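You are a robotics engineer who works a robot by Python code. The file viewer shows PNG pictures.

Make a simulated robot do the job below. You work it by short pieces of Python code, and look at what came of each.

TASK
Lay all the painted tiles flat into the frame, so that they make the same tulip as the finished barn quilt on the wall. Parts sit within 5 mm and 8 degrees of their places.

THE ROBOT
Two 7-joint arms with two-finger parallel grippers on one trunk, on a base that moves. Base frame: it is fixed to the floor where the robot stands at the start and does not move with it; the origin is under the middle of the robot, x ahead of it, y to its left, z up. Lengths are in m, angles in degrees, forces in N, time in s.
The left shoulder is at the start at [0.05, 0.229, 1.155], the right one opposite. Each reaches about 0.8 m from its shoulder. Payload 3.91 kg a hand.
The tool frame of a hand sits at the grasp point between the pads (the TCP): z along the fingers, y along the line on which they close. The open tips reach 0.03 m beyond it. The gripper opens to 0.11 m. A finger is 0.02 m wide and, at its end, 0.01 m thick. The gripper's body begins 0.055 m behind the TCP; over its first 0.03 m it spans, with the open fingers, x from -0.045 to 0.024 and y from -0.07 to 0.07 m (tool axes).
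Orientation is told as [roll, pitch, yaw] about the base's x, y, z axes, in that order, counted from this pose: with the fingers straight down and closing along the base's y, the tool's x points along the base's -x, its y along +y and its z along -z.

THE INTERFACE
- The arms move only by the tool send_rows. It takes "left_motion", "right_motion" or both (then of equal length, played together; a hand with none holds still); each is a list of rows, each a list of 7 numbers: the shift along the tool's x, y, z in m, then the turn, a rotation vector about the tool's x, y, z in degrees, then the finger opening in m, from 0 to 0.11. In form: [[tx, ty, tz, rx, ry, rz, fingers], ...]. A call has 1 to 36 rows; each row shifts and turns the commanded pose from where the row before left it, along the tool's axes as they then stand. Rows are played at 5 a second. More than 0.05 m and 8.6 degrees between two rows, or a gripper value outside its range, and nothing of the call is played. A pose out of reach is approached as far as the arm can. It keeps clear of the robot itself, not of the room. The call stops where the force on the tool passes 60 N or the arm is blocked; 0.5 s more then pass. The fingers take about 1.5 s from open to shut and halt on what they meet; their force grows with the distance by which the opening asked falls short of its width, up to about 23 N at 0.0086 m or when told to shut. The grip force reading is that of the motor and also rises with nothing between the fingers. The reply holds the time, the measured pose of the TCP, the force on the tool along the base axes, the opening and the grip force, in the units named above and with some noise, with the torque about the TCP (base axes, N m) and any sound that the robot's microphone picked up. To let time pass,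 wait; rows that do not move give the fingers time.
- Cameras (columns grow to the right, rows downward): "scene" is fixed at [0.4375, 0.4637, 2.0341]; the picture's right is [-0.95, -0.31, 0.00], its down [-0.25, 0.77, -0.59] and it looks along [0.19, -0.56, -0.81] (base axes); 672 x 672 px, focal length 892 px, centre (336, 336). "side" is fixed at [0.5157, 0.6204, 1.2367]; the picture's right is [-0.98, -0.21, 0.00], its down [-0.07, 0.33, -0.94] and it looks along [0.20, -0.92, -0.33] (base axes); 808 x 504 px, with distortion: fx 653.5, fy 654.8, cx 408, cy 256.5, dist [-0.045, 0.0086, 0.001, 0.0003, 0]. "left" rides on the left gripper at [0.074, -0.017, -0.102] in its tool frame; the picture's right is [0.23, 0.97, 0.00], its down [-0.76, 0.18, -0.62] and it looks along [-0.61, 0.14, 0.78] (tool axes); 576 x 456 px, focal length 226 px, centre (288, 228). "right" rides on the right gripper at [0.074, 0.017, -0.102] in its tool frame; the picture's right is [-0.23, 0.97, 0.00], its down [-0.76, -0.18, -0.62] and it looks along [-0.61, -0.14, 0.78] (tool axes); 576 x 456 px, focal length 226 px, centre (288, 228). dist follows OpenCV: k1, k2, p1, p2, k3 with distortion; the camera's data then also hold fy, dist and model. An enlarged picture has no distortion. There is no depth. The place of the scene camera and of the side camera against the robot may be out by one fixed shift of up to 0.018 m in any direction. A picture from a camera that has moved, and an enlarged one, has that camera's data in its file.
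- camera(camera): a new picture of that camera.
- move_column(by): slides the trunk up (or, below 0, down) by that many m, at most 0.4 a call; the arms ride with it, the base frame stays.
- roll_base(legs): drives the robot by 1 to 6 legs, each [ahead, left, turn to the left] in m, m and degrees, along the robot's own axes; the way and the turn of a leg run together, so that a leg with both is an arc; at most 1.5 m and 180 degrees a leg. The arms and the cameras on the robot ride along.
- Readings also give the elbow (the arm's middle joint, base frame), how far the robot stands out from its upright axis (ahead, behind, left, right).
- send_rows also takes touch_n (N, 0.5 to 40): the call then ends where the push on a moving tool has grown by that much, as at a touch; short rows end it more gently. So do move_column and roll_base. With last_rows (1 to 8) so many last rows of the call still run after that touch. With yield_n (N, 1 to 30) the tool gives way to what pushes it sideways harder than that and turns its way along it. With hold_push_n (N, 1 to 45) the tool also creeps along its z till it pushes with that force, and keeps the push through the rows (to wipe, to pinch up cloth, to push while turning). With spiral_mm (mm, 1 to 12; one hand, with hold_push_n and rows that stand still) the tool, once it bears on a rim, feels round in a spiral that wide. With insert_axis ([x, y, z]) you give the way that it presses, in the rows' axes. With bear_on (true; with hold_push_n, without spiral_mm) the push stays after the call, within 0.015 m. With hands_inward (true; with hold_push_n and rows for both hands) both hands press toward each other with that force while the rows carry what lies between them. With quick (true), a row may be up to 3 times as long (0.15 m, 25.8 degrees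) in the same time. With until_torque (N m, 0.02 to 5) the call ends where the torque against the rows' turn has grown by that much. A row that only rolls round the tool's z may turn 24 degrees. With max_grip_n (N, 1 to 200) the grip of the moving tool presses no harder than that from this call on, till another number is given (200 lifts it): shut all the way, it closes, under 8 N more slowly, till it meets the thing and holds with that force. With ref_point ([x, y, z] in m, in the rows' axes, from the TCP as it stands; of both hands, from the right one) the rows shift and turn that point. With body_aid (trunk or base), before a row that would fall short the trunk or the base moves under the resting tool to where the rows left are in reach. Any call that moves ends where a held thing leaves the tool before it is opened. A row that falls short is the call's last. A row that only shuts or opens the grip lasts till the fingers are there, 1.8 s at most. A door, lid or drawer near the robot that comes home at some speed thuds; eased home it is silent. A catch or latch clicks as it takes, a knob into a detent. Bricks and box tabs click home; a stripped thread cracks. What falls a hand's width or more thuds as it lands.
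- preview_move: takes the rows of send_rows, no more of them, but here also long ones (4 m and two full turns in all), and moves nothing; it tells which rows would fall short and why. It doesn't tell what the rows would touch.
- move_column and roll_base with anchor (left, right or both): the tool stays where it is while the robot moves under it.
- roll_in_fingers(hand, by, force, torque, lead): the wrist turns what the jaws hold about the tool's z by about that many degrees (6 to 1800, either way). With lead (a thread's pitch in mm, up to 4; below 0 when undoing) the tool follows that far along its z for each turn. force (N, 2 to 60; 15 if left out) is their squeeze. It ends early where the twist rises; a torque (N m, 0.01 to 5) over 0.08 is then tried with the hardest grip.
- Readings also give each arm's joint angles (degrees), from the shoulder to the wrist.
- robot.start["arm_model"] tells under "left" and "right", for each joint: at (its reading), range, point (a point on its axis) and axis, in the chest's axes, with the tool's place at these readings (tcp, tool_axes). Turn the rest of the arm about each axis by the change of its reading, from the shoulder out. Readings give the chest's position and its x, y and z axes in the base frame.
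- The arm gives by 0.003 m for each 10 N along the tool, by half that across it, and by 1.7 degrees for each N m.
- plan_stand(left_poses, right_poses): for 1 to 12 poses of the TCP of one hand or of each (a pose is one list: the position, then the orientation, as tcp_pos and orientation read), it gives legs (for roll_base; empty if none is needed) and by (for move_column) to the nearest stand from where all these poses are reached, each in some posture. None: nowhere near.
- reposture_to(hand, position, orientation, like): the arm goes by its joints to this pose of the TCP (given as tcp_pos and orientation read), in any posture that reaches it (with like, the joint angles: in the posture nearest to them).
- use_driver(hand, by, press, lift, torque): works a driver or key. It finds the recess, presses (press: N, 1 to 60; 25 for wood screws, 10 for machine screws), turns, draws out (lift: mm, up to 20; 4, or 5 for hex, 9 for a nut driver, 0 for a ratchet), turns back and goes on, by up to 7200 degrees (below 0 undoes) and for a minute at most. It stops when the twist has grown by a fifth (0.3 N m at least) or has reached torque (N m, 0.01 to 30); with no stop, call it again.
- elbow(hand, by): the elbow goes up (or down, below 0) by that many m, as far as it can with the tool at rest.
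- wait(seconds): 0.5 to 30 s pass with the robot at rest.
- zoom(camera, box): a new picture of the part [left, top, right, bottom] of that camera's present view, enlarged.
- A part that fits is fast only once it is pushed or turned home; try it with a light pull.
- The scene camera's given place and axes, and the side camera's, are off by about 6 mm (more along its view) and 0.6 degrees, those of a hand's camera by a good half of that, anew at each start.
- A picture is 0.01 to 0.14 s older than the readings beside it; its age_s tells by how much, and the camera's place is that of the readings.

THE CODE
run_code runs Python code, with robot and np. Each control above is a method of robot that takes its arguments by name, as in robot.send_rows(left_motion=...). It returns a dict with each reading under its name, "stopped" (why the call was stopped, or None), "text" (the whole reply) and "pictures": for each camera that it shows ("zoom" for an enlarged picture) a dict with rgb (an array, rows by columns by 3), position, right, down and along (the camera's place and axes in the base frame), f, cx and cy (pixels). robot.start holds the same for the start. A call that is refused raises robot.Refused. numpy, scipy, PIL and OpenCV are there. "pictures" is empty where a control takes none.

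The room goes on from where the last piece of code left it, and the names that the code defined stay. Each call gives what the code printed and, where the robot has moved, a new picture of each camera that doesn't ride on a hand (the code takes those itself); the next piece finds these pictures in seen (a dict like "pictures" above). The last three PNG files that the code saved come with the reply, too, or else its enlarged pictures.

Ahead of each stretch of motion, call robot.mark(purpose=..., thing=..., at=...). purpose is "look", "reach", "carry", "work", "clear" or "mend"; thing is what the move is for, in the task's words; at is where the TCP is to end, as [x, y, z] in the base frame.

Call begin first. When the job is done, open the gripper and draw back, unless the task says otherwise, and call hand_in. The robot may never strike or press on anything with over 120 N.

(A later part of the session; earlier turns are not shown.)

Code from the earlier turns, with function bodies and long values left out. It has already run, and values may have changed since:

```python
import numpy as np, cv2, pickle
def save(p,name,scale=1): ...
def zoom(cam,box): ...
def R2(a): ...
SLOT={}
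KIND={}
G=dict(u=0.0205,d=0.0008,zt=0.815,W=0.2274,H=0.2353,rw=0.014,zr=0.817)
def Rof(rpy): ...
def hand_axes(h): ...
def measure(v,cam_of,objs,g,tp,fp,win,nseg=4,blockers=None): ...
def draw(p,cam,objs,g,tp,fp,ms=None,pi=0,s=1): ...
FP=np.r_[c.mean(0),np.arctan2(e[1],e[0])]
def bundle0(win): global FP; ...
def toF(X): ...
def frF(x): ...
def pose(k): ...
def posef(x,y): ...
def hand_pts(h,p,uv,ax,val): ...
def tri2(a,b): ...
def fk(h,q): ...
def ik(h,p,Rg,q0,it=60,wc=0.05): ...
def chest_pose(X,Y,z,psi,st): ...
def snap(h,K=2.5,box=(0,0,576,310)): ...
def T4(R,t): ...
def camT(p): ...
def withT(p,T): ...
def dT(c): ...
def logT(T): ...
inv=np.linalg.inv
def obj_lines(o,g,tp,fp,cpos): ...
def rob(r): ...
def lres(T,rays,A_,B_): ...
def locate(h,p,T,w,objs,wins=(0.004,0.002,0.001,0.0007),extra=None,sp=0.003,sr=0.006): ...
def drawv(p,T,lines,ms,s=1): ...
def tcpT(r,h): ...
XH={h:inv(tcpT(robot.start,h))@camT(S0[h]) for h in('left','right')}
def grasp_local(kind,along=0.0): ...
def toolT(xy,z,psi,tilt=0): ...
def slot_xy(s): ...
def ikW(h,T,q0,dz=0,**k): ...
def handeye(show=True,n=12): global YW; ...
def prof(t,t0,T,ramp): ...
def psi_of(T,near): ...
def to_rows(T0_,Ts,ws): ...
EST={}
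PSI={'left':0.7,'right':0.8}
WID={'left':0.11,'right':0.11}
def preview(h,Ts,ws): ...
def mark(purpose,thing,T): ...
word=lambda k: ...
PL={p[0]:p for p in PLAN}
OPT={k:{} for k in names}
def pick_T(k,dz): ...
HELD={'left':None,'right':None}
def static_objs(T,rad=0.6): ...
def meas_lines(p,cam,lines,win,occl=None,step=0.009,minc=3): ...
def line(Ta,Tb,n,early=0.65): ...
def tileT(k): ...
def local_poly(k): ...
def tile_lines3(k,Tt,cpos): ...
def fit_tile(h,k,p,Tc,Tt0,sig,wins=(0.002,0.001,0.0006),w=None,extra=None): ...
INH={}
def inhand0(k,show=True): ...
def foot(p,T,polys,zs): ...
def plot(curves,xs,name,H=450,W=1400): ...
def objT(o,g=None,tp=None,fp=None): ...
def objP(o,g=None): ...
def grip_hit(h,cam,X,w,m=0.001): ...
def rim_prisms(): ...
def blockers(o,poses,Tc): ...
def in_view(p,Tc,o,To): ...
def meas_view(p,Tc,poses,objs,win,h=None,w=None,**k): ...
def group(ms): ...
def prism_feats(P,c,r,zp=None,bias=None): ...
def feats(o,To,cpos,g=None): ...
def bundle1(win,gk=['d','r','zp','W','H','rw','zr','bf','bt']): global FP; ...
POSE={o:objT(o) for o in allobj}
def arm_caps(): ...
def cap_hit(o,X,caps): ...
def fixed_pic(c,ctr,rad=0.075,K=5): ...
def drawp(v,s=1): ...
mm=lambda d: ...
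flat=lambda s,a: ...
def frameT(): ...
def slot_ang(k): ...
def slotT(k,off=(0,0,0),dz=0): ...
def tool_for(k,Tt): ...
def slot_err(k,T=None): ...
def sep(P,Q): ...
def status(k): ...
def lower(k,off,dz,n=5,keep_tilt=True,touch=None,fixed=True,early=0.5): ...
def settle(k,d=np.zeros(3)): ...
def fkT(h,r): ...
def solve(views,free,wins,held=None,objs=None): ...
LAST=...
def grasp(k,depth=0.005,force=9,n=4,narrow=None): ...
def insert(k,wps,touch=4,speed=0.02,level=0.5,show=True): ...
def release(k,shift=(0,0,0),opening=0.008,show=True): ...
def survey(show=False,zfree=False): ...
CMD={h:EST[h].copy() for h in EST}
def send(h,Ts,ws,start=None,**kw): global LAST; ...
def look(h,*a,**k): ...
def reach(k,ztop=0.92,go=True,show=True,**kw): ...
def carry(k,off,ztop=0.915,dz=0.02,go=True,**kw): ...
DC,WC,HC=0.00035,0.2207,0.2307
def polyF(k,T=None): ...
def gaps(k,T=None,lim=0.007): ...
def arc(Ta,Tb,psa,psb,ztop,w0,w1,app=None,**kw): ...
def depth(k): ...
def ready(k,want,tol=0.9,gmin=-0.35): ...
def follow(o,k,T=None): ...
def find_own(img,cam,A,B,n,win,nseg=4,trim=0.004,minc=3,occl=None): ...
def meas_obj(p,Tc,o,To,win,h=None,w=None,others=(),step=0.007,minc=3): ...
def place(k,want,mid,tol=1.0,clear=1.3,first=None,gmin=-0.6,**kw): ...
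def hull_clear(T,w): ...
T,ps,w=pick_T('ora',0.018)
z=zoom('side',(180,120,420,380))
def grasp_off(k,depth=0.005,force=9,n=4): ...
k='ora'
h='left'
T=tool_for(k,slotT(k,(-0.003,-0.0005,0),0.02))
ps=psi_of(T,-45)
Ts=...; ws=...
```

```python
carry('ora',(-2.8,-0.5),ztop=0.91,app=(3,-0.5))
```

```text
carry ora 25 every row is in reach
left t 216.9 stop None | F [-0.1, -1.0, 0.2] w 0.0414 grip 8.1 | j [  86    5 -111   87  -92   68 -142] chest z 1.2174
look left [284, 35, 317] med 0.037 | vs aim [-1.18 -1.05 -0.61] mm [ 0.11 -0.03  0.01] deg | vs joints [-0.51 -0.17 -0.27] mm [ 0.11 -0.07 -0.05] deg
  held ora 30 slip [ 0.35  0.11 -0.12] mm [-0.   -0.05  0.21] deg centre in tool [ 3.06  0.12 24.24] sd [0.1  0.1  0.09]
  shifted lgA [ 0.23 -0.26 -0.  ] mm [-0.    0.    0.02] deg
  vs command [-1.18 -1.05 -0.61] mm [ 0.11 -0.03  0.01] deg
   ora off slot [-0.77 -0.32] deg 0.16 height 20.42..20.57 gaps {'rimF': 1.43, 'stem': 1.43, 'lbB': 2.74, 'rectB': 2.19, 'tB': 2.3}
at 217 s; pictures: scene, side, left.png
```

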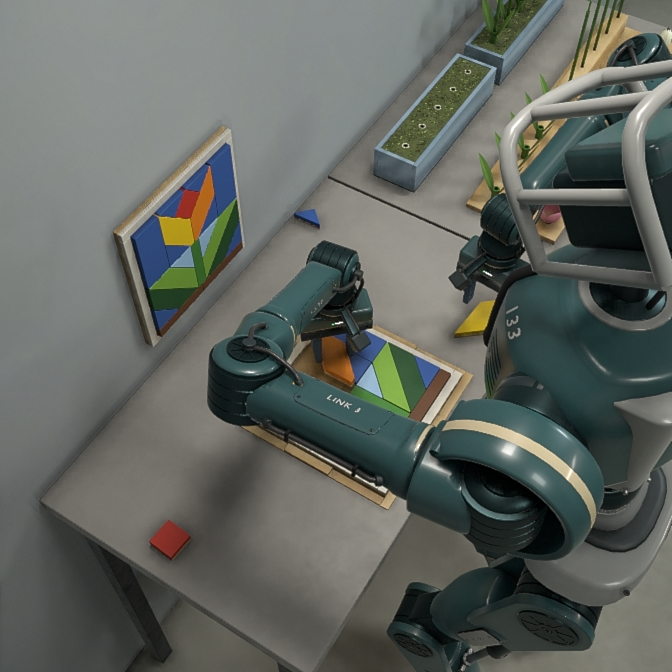

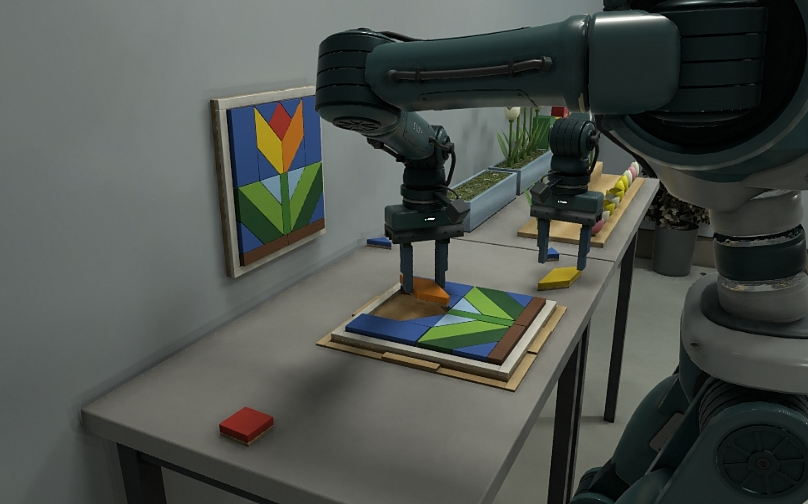

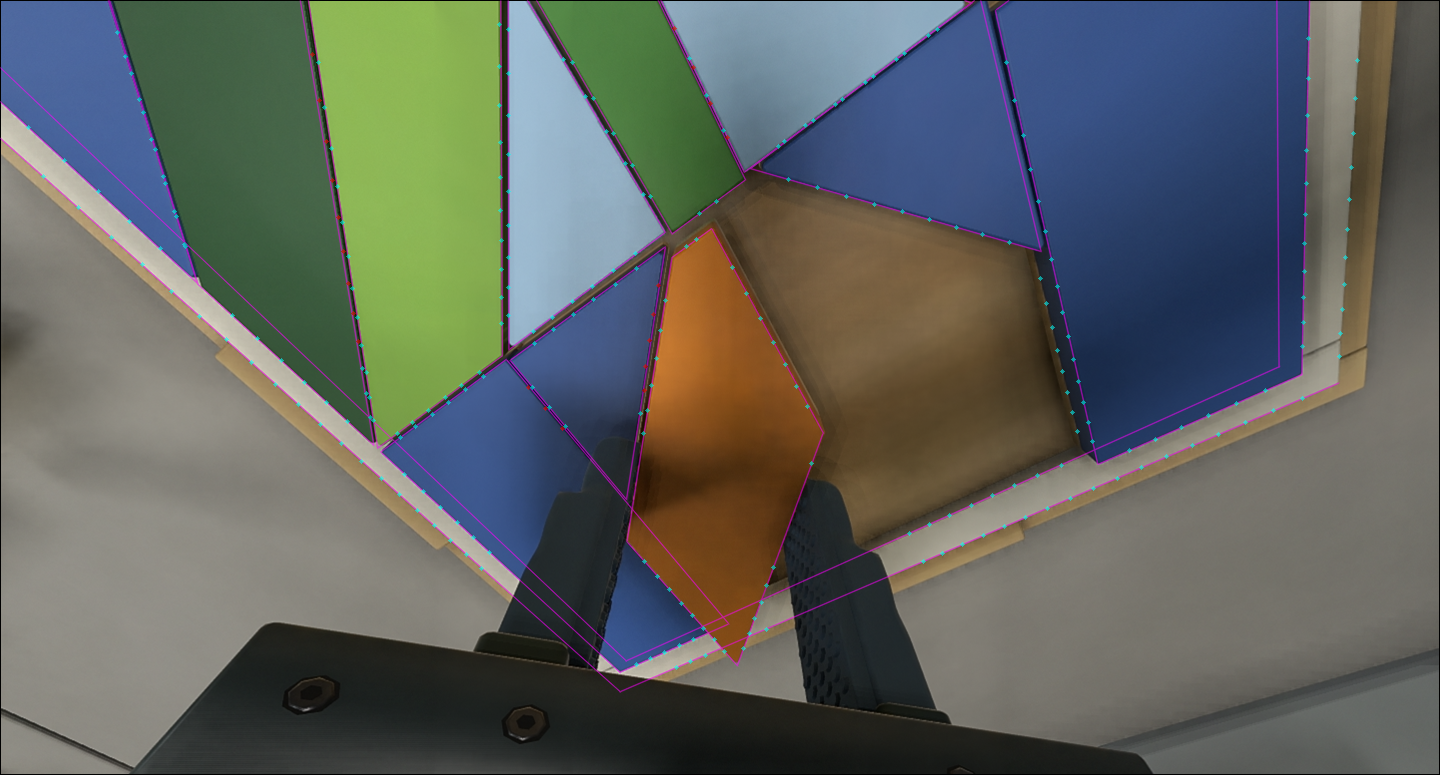

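```python
place('ora',(0.9,-1.1),(-0.8,0.4),tol=0.9,first=(-0.6,-0.4),gmin=-0.4)
```

```text
left t 218.2 stop None | F [-0.2, -0.6, -0.6] w 0.0414 grip 8.1 | j [  85    4 -112   86  -94   67 -142] chest z 1.2174
look left [274, 31, 342] med 0.033 | vs aim [ 1.45  0.77 -0.57] mm [ 0.1  -0.03 -0.17] deg | vs joints [ 0.2   0.88 -0.27] mm [ 0.11 -0.02 -0.  ] deg
  held ora 30 slip [0.06 0.17 0.02] mm [-0.09  0.17 -0.05] deg centre in tool [ 2.9   0.19 24.21] sd [0.09 0.1  0.08]
  vs command [ 0.5  -0.09 -1.07] mm [ 0.19 -0.05 -0.16] deg
   ora off slot [-0.56 -1.45] deg 0.10 height 7.48..7.82 gaps {'rimF': 2.59, 'stem': 0.59, 'lbB': 1.83, 'rectB': 1.98, 'tB': 1.44}
  ready False
at 218 s; pictures: scene, side, left.png
```

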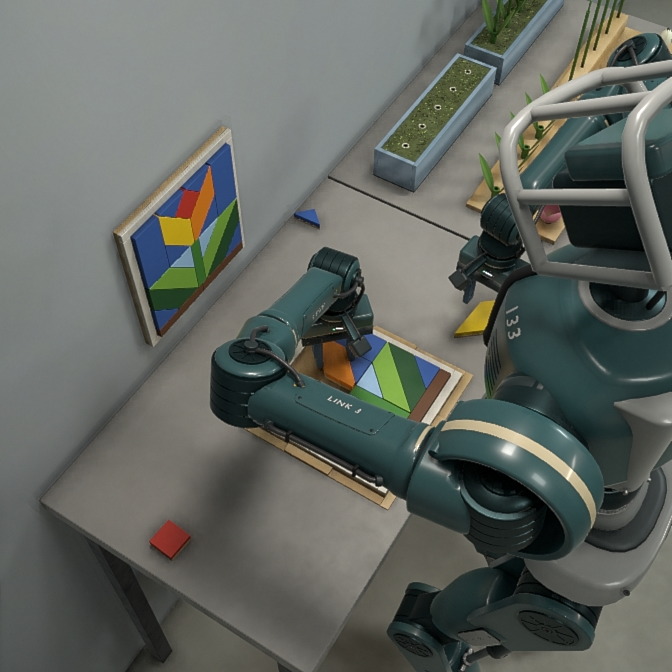

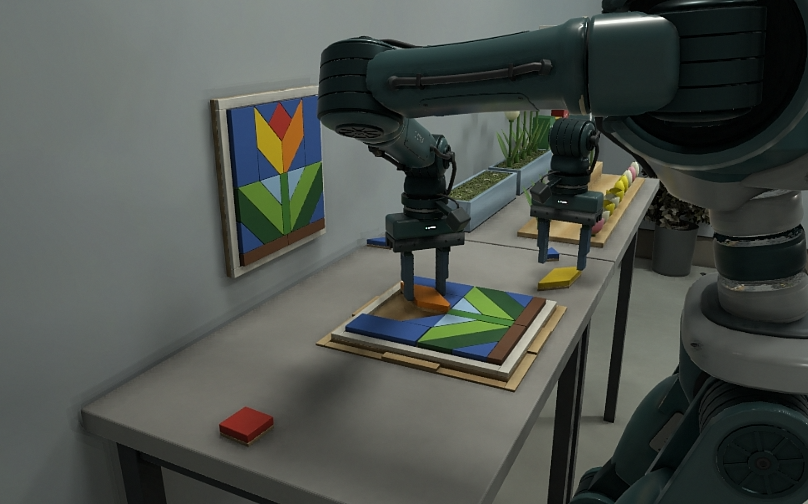

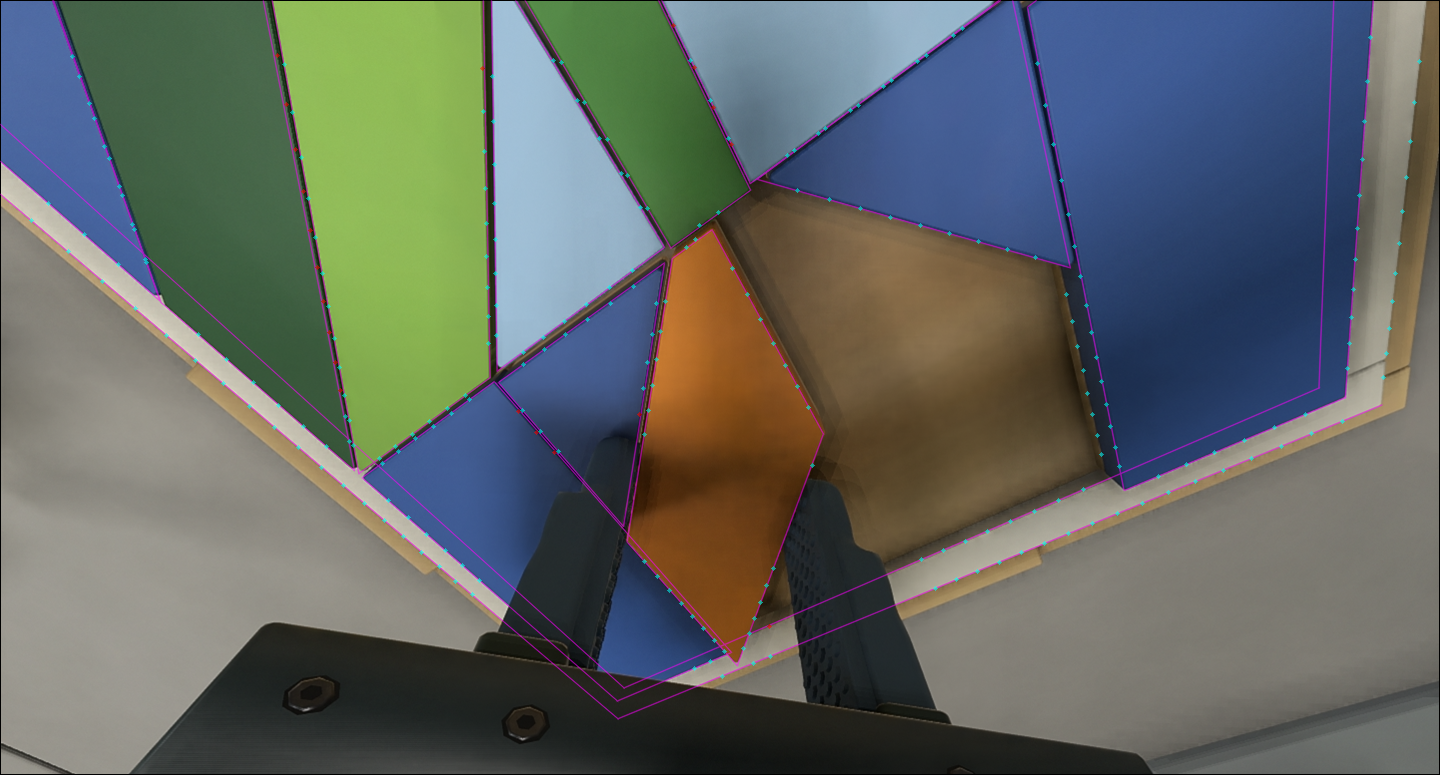

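```python
insert('ora',[(1.15,-1.35,0,6.8)],level=0.8,show=False)
if ready('ora',np.array([0.9,-1.3]),0.8,-0.45):
    F=np.array(LAST['left_ft_force']); release('ora',(-0.5,0,0) if np.linalg.norm(F[:2])>2 else (0,0,0))
```

```text
left t 218.8 stop None | F [0.0, -0.2, 0.6] w 0.0414 grip 8.1 | j [  85    4 -112   86  -94   67 -142] chest z 1.2174
look left [273, 29, 346] med 0.034 | vs aim [ 0.32 -0.14 -0.57] mm [ 0.08  0.07 -0.05] deg | vs joints [-0.08  0.66  0.04] mm [ 0.14 -0.03 -0.05] deg
  held ora 30 slip [ 0.02 -0.02  0.01] mm [0.04 0.09 0.03] deg centre in tool [ 2.9   0.17 24.2 ] sd [0.09 0.1  0.08]
  shifted stem [ 0.58 -0.11 -0.  ] mm [ 0.    0.   -0.16] deg
  vs command [ 0.72 -0.21 -1.43] mm [ 0.23  0.03 -0.17] deg
   ora off slot [ 1.07 -1.73] deg 0.06 height 7.24..7.52 gaps {'rimF': 2.89, 'stem': 0.42, 'lbB': 1.26, 'rectB': 0.34, 'tB': 0.01}
  ready True
left t 219.4 stop None | F [-0.2, 0.5, 0.5] w 0.0491 grip 0.1 | j [  85    4 -112   86  -94   67 -143] chest z 1.2174
look left [288, 29, 353] med 0.034 | vs aim [ 0.08 -0.26  1.05] mm [-0.01  0.01  0.51] deg | vs joints [-0.11  0.2   0.49] mm [ 0.09 -0.07  0.05] deg
  shifted stem [0.32 0.01 0.  ] mm [ 0.   -0.   -0.12] deg
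  vs command [ 0.65 -0.43 -0.09] mm [0.17 0.03 0.37] deg
   ora off slot [ 1.17 -1.59] deg -0.09 height 0.00..0.00 gaps {'rimF': 2.83, 'stem': 0.62, 'lbB': 1.41, 'rectB': 0.03, 'tB': 0.25}
at 219 s; pictures: scene, side, left.png
```

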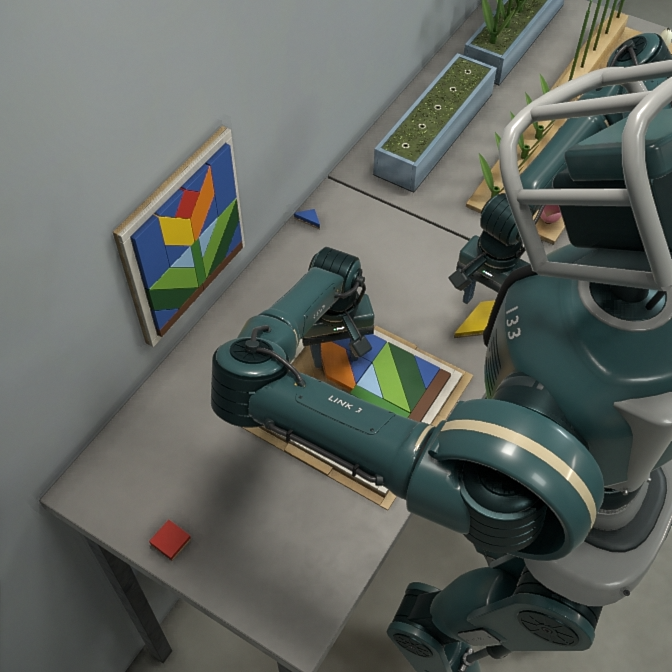

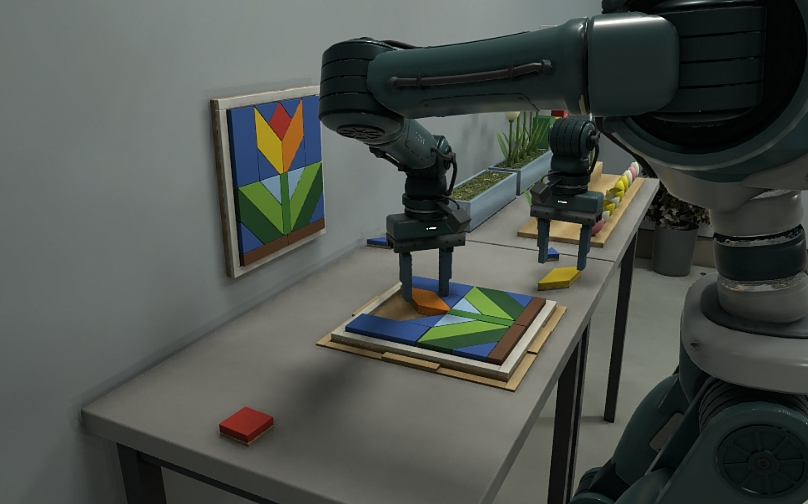

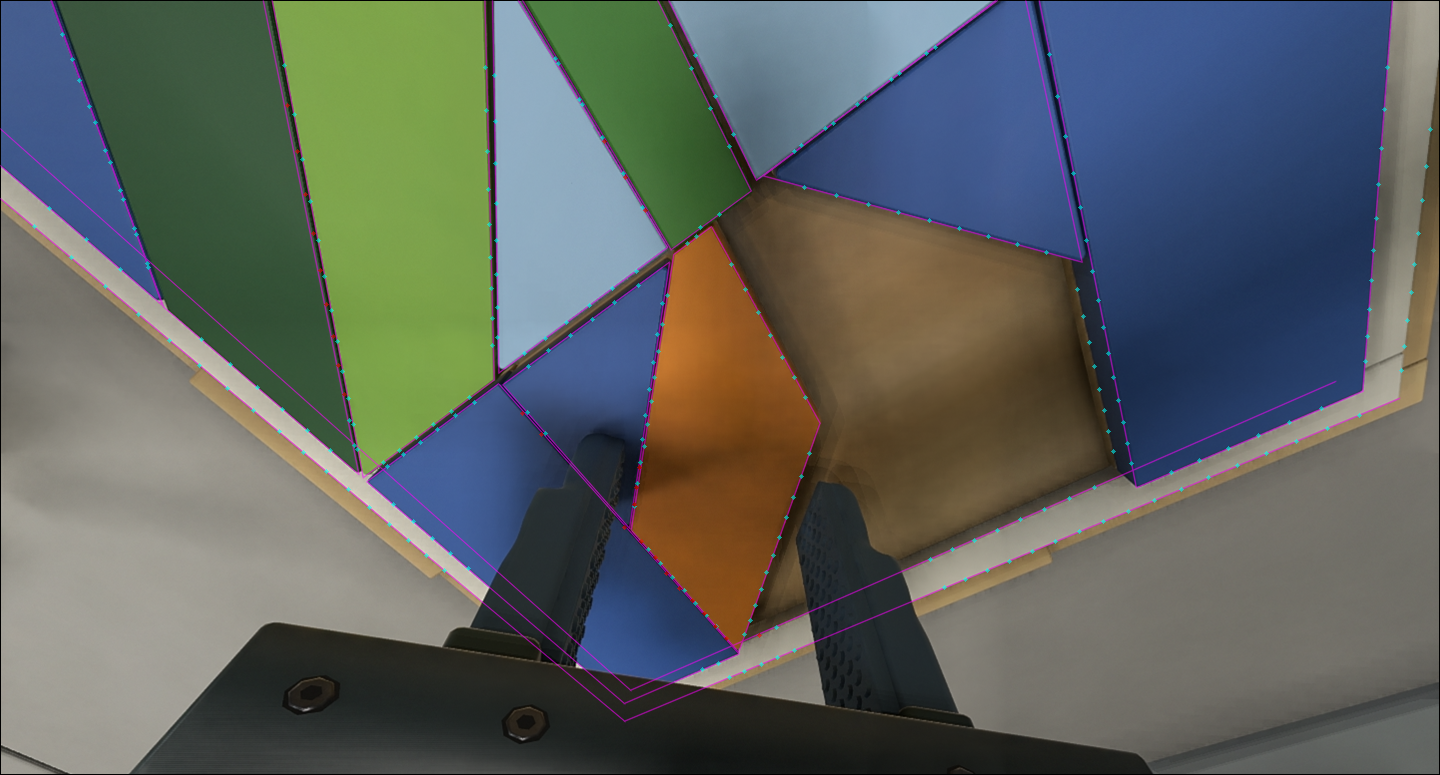

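```python
reach('red',ztop=0.91,show=False); survey(); look('right',show=True)
print('tile in tool',((inv(EST['right'])@POSE['yel'])[:3,3]*1000).round(1))
k='yel'
for off in [(0,-1),(-0.5,-1),(-1,-1),(0,-0.5),(-0.3,-0.6),(-1,-1.5)]:
    print(off,{a:round(float(b)*1000,2) for a,b in gaps(k,slotT(k,(off[0]/1000,off[1]/1000,0))).items()})
```

```text
reach red 23 every row is in reach
left t 224.2 stop None | F [0.7, -0.3, -0.7] w 0.0582 grip 0.1 | j [  88   59 -115   94  -94   64  -58] chest z 1.2229
look left [25] med 0.023 | vs aim [-0.47 -0.24 -2.39] mm [ 0.28 -0.36 -0.04] deg | vs joints [ 1.81 -0.71  1.28] mm [ 0.06 -0.08  0.02] deg
  vs command [-0.47 -0.24 -2.39] mm [ 0.28 -0.36 -0.04] deg
survey [632, 698] {'brA': [-0.7, -0.8, -0.0], 'brB': [0.3, -0.8, 0.1], 'tA': [-0.6, -0.9, 0.0], 'tC': [0.7, -0.9, 0.0], 'dgB': [-0.4, -0.9, 0.0], 'lgB': [-1.0, -1.9, 0.1], 'dgA': [0.8, -2.3, 0.1], 'lgA': [1.4, -1.7, -0.0], 'stem': [0.8, -1.3, -0.8], 'lbA': [0.7, -2.4, -0.0], 'rectA': [-0.8, -0.0, -0.0], 'lbB': [0.9, -2.1, -0.4], 'rectB': [0.7, -1.6, 0.1], 'tD': [-0.3, -3.3, 0.2], 'tB': [1.1, -0.8, -0.0], 'ora': [1.1, -1.9, -0.1]}
  shifted tC [0.35 0.04 0.  ] mm [ 0.    0.   -0.02] deg
  shifted dgB [ 0.3   0.14 -0.  ] mm [-0.    0.   -0.08] deg
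  shifted stem [-0.16  0.17 -0.  ] mm [ 0.    0.   -0.42] deg
  shifted lbB [-0.19  0.36  0.  ] mm [ 0.    0.   -0.24] deg
  shifted ora [ 0.04 -0.35  0.  ] mm [-0.    0.   -0.09] deg
look right [38] med 0.044 | vs aim [0.71 0.41 0.15] mm [-0.06 -0.11 -0.41] deg | vs joints [-1.94  0.99  1.29] mm [-0.1  -0.05 -0.25] deg
  vs command [0.   0.83 1.27] mm [-0.3   0.04 -0.4 ] deg
tile in tool [ 0.1 -1.  46.4]
(0, -1) {'rimF': 2.19, 'stem': 0.82, 'lbA': 2.09, 'rectA': 1.43, 'tD': 2.4, 'ora': 1.71}
(-0.5, -1) {'rimF': 2.19, 'stem': 0.82, 'lbA': 2.09, 'rectA': 0.93, 'tD': 2.05, 'ora': 2.21}
(-1, -1) {'rimF': 2.19, 'stem': 0.82, 'lbA': 2.09, 'rectA': 0.43, 'tD': 1.69, 'ora': 2.71}
(0, -0.5) {'rimF': 1.69, 'stem': 1.32, 'lbA': 2.59, 'rectA': 1.43, 'tD': 2.75, 'ora': 1.71}
(-0.3, -0.6) {'rimF': 1.79, 'stem': 1.22, 'lbA': 2.49, 'rectA': 1.13, 'tD': 2.47, 'ora': 2.01}
(-1, -1.5) {'rimF': 2.69, 'stem': 0.32, 'lbA': 1.59, 'rectA': 0.43, 'tD': 1.34, 'ora': 2.71}
at 224 s; pictures: scene, side, right.png
```

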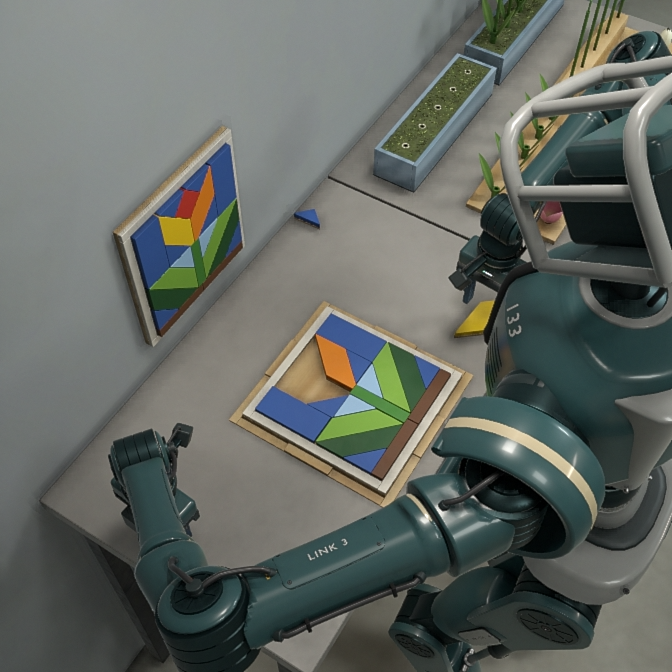

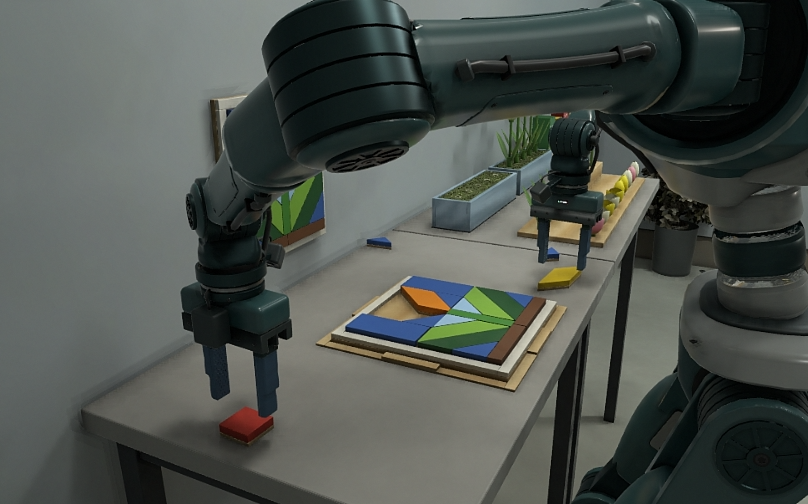

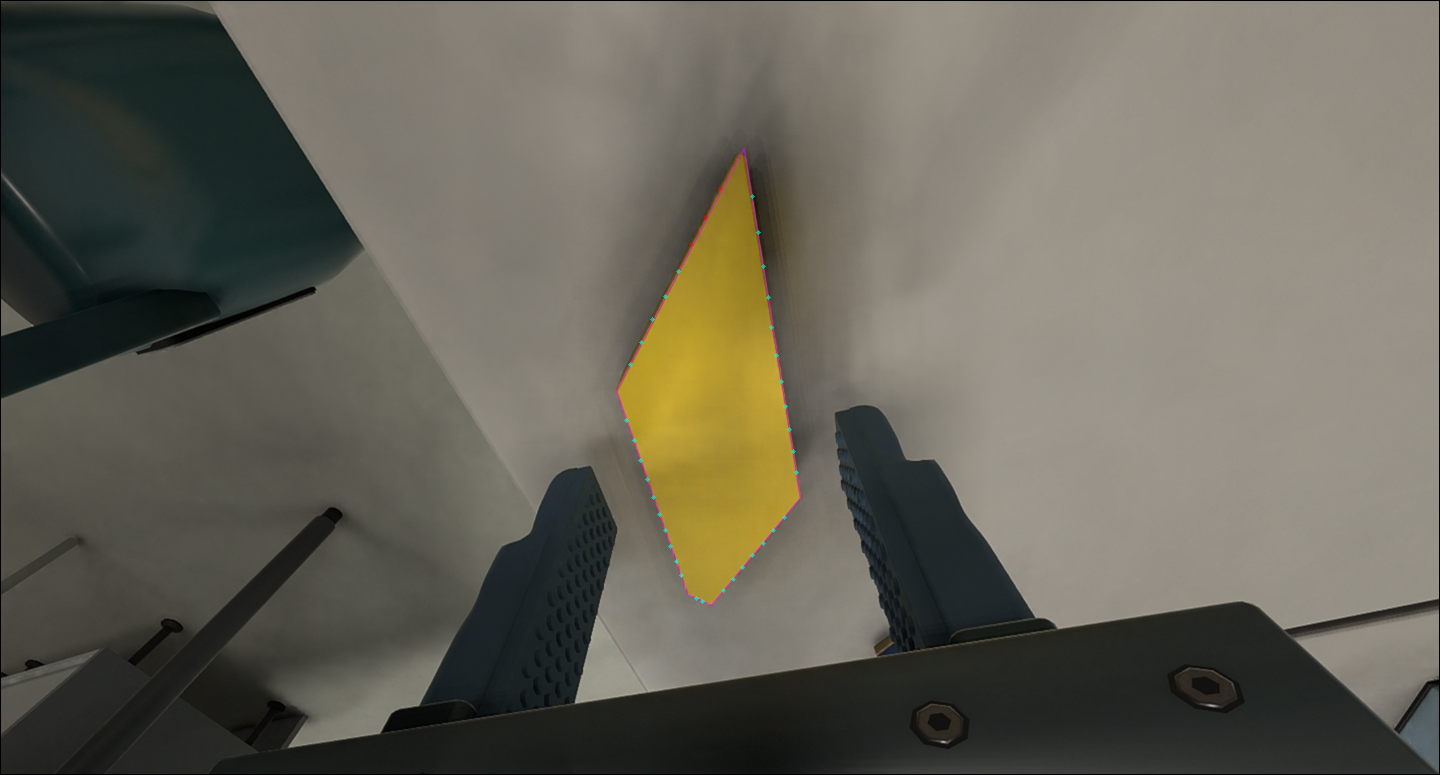

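```python
if grasp('yel',0.0044): carry('yel',(0.2,1.2),ztop=0.905,app=(-1.5,-2.5))
```

```text
right t 226.6 stop None | F [-0.3, -0.7, -0.3] w 0.041 grip 8.0 | j [  78   69 -122  137 -127   66   -6] chest z 1.221
Traceback (most recent call last):
  File "code49", line 17, in look
    v=_look(h,*a,**k); e=logT(inv(CMD[h])@EST[h]); CMN[h]+=1; print('  vs command',mm(e)); CMD[h]=CMD[h]@dT(e*max(0.2,1/CMN[h])); LOG[-1]['est']=EST[h].copy(); return v
  File "code41", line 10, in look
    solve(views,{},wins[:2],objs=[o for o in still if o not in FRESH]); v['sig']=sig; v['T0']=T0_
    ~~~~~^^^^^^^^^^^^^^^^^^^^^^^^^^^^^^^^^^^^^^^^^^^^^^^^^^^^^^^^^^^^^
  File "code39", line 49, in solve
    x0=np.zeros(6*(nv+len(fo))); n=len(f(x0)); S=lil_matrix((n,len(x0)),dtype=int); j=0
                                       ~^^^^
  File "code39", line 48, in f
    return np.r_[rob(np.concatenate(r)),np.concatenate(pr)]
                     ~~~~~~~~~~~~~~^^^
ValueError: need at least one array to concatenate
at 227 s; pictures: scene, side, 1253_zoom.png, 1254_zoom.png, 1255_zoom.png
```

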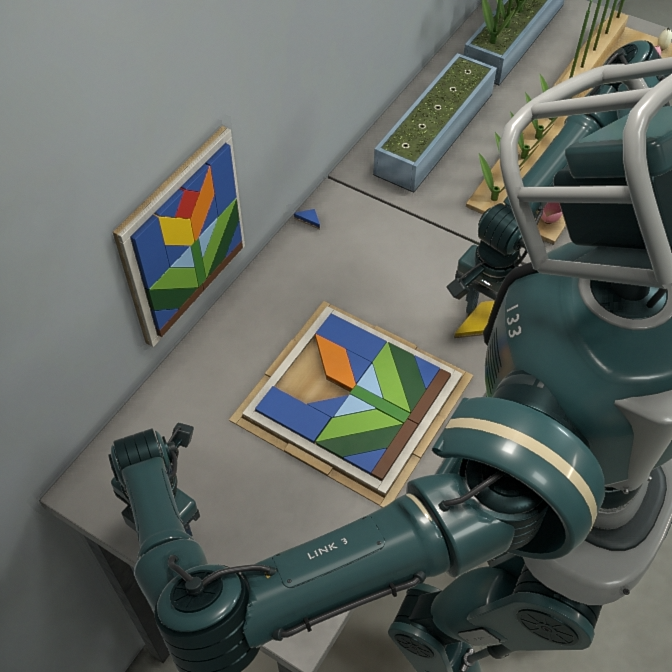

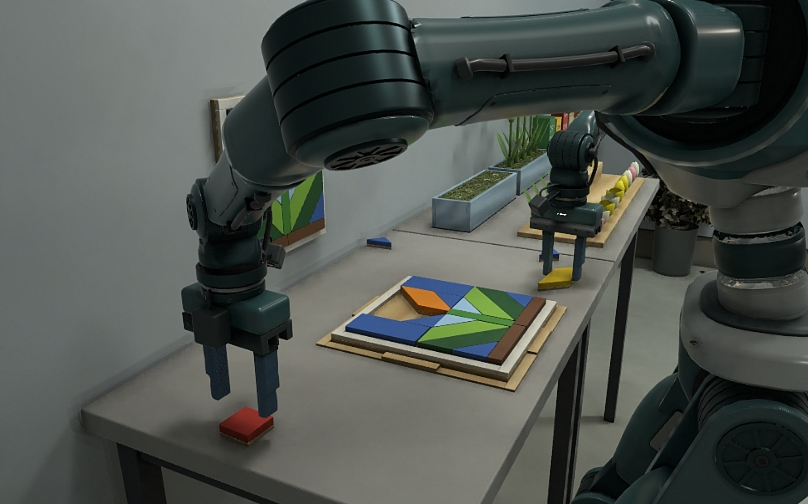

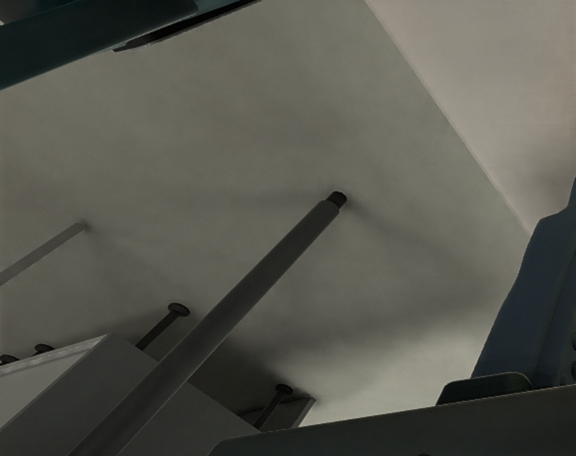

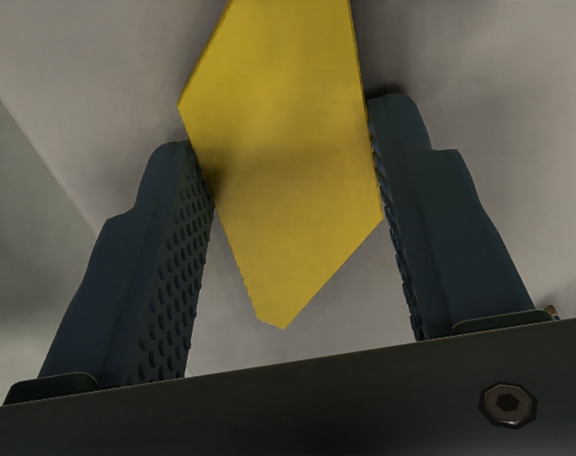

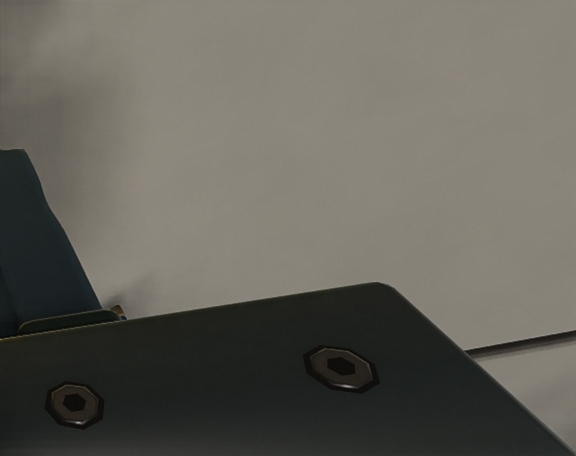

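```python
_solve0=solve
def solve(views,free,*a,**k):
    try: return _solve0(views,free,*a,**k)
    except ValueError as e:
        if free: raise
        return {},{}
v=look('right','table',show=True)
```

```text
look right [28] med 0.016 | vs aim [-1.01  0.84 -0.07] mm [ 0.14 -0.15  0.1 ] deg | vs joints [-1.05  0.32  1.02] mm [-0.1   0.02 -0.24] deg
  held yel 28 moved [1.25 0.15 0.01] mm [-0.05 -0.02 -0.3 ] deg centre in tool [ 0.3   0.47 25.65] sd [0.5  0.51 0.1 ]
  vs command [-0.99  1.6   0.94] mm [-0.1  -0.12 -0.22] deg
at 227 s; pictures: right.png
```

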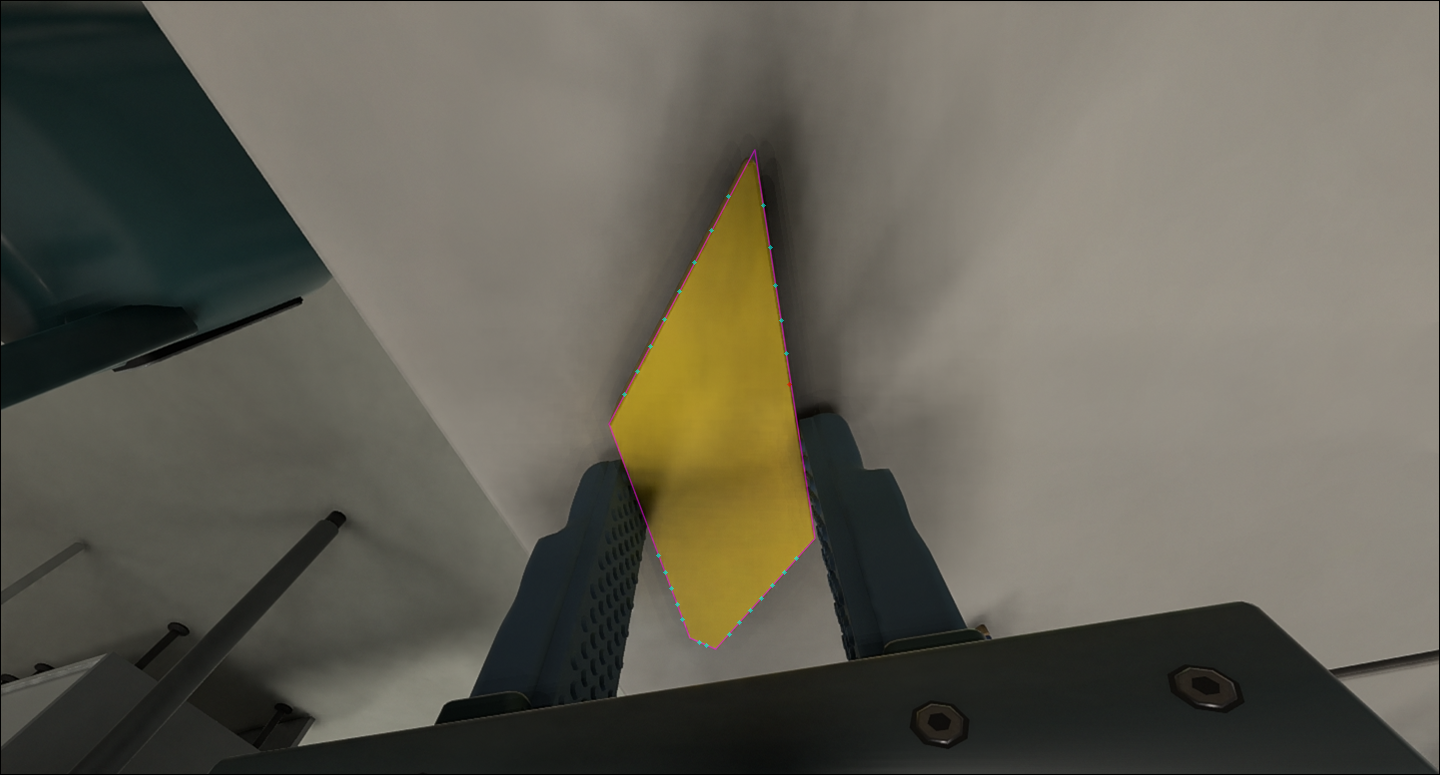

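```python
from PIL import Image
im=Image.open('right.png'); im.crop((560,120,900,680)).resize((850,1400),Image.LANCZOS).save('crop.png')
```

```text
at 227 s; pictures: crop.png
```

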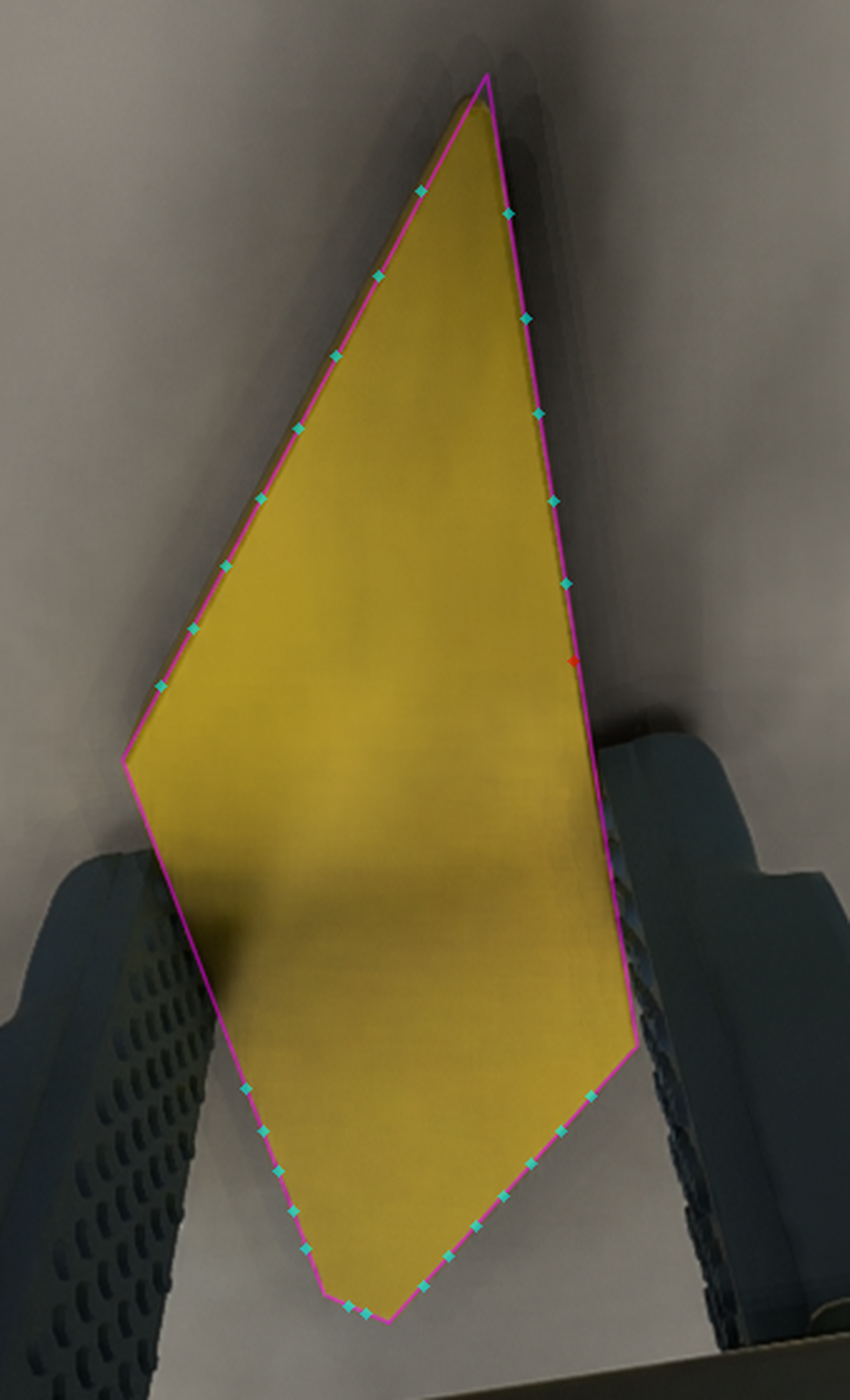

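```python
carry('yel',(0.3,1.5),ztop=0.905,app=(-2,-2))
```

```text
carry yel 16 every row is in reach
right t 230.0 stop None | F [0.0, -0.5, -1.3] w 0.041 grip 7.5 | j [  77   10 -100   90 -103   78   37] chest z 1.2169
look right [295, 266, 311] med 0.056 | vs aim [ 0.71  0.24 -0.09] mm [-0.02  0.27 -0.14] deg | vs joints [1.41 0.37 0.11] mm [-0.04 -0.08 -0.09] deg
  held yel 28 slip [ 0.11 -0.17 -0.08] mm [ 0.07 -0.05  0.06] deg centre in tool [ 0.11  0.43 25.73] sd [0.07 0.07 0.05]
  shifted dgB [-0.37  0.27 -0.  ] mm [0.   0.   0.07] deg
  shifted tB [-0.3   0.05 -0.  ] mm [0.   0.   0.03] deg
  vs command [ 0.71  0.24 -0.09] mm [-0.02  0.27 -0.14] deg
   yel off slot [-0.09  2.02] deg 0.19 height 19.71..20.36 gaps {'rimF': -0.73, 'stem': 4.01, 'lbA': 5.29, 'rectA': 1.22, 'tD': 4.81, 'ora': 1.52}
at 230 s; pictures: scene, side, right.png
```

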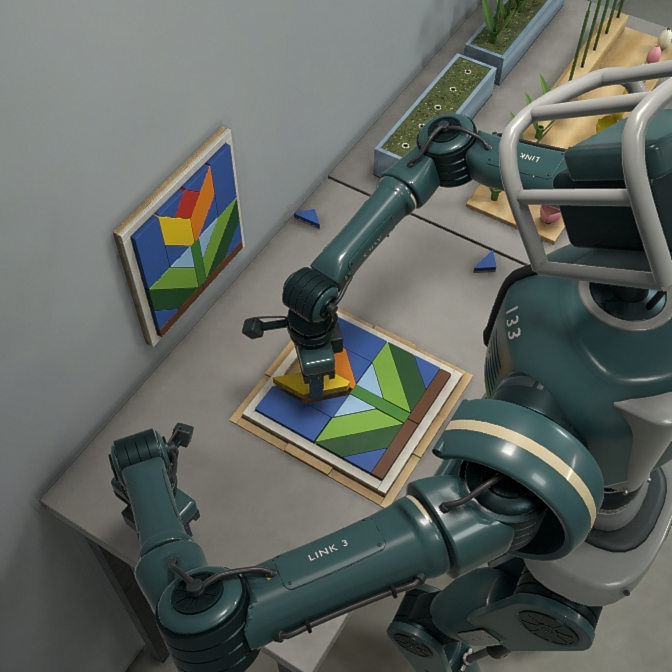

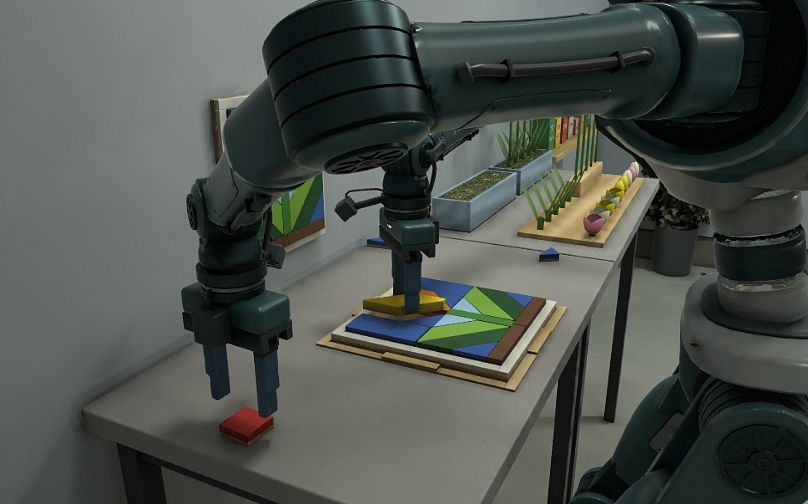

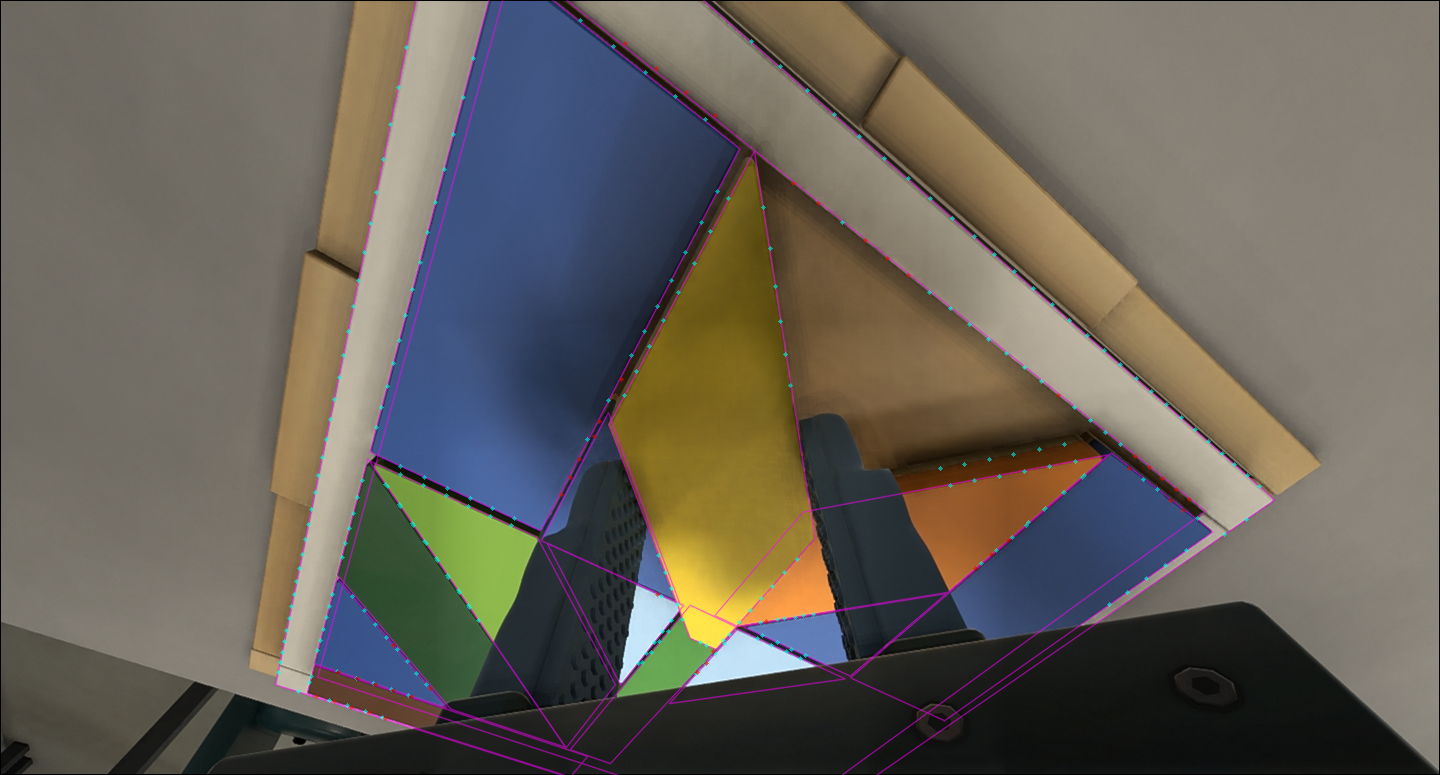

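```python
place('yel',(-0.6,-1.3),(0.3,0.5),tol=1.0,first=(0.0,0.3),gmin=-0.4)
```

```text
right t 231.5 stop None | F [-0.6, -0.2, 0.6] w 0.041 grip 7.5 | j [  76   10 -101   89 -103   77   37] chest z 1.2169
look right [270, 262, 308] med 0.042 | vs aim [ 0.32 -0.86 -1.24] mm [ 0.04 -0.3  -0.18] deg | vs joints [ 0.76 -0.48 -0.37] mm [-0.05 -0.14 -0.09] deg
  held yel 28 slip [ 0.01  0.05 -0.08] mm [-0.11  0.13 -0.08] deg centre in tool [ 0.14  0.47 25.81] sd [0.08 0.09 0.06]
  vs command [ 0.93 -0.67 -1.31] mm [ 0.02 -0.09 -0.3 ] deg
   yel off slot [-1.33 -1.68] deg 0.11 height 6.41..7.01 gaps {'rimF': 2.93, 'stem': 0.32, 'lbA': 1.5, 'rectA': 0.12, 'tD': 1.17, 'ora': 2.89}
  ready True
right t 232.1 stop None | F [0.2, 0.2, -0.1] w 0.0492 grip 0.1 | j [  76   10 -101   89 -104   77   37] chest z 1.2169
look right [292, 262, 322] med 0.045 | vs aim [-1.13 -0.52  0.69] mm [-0.01  0.03 -0.03] deg | vs joints [ 0.44 -0.42  0.59] mm [-0.06 -0.18 -0.11] deg
  shifted yel [0.86 0.91 0.  ] mm [-0.   -0.   -1.46] deg
  vs command [-0.39 -1.05 -0.36] mm [ 0.01 -0.04 -0.27] deg
   yel off slot [-0.47 -0.77] deg -1.35 height -0.00..0.00 gaps {'rimF': 1.28, 'stem': 0.55, 'lbA': 1.85, 'rectA': 1.04, 'tD': 1.2, 'ora': 2.27}
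at 232 s; pictures: scene, side, right.png
```

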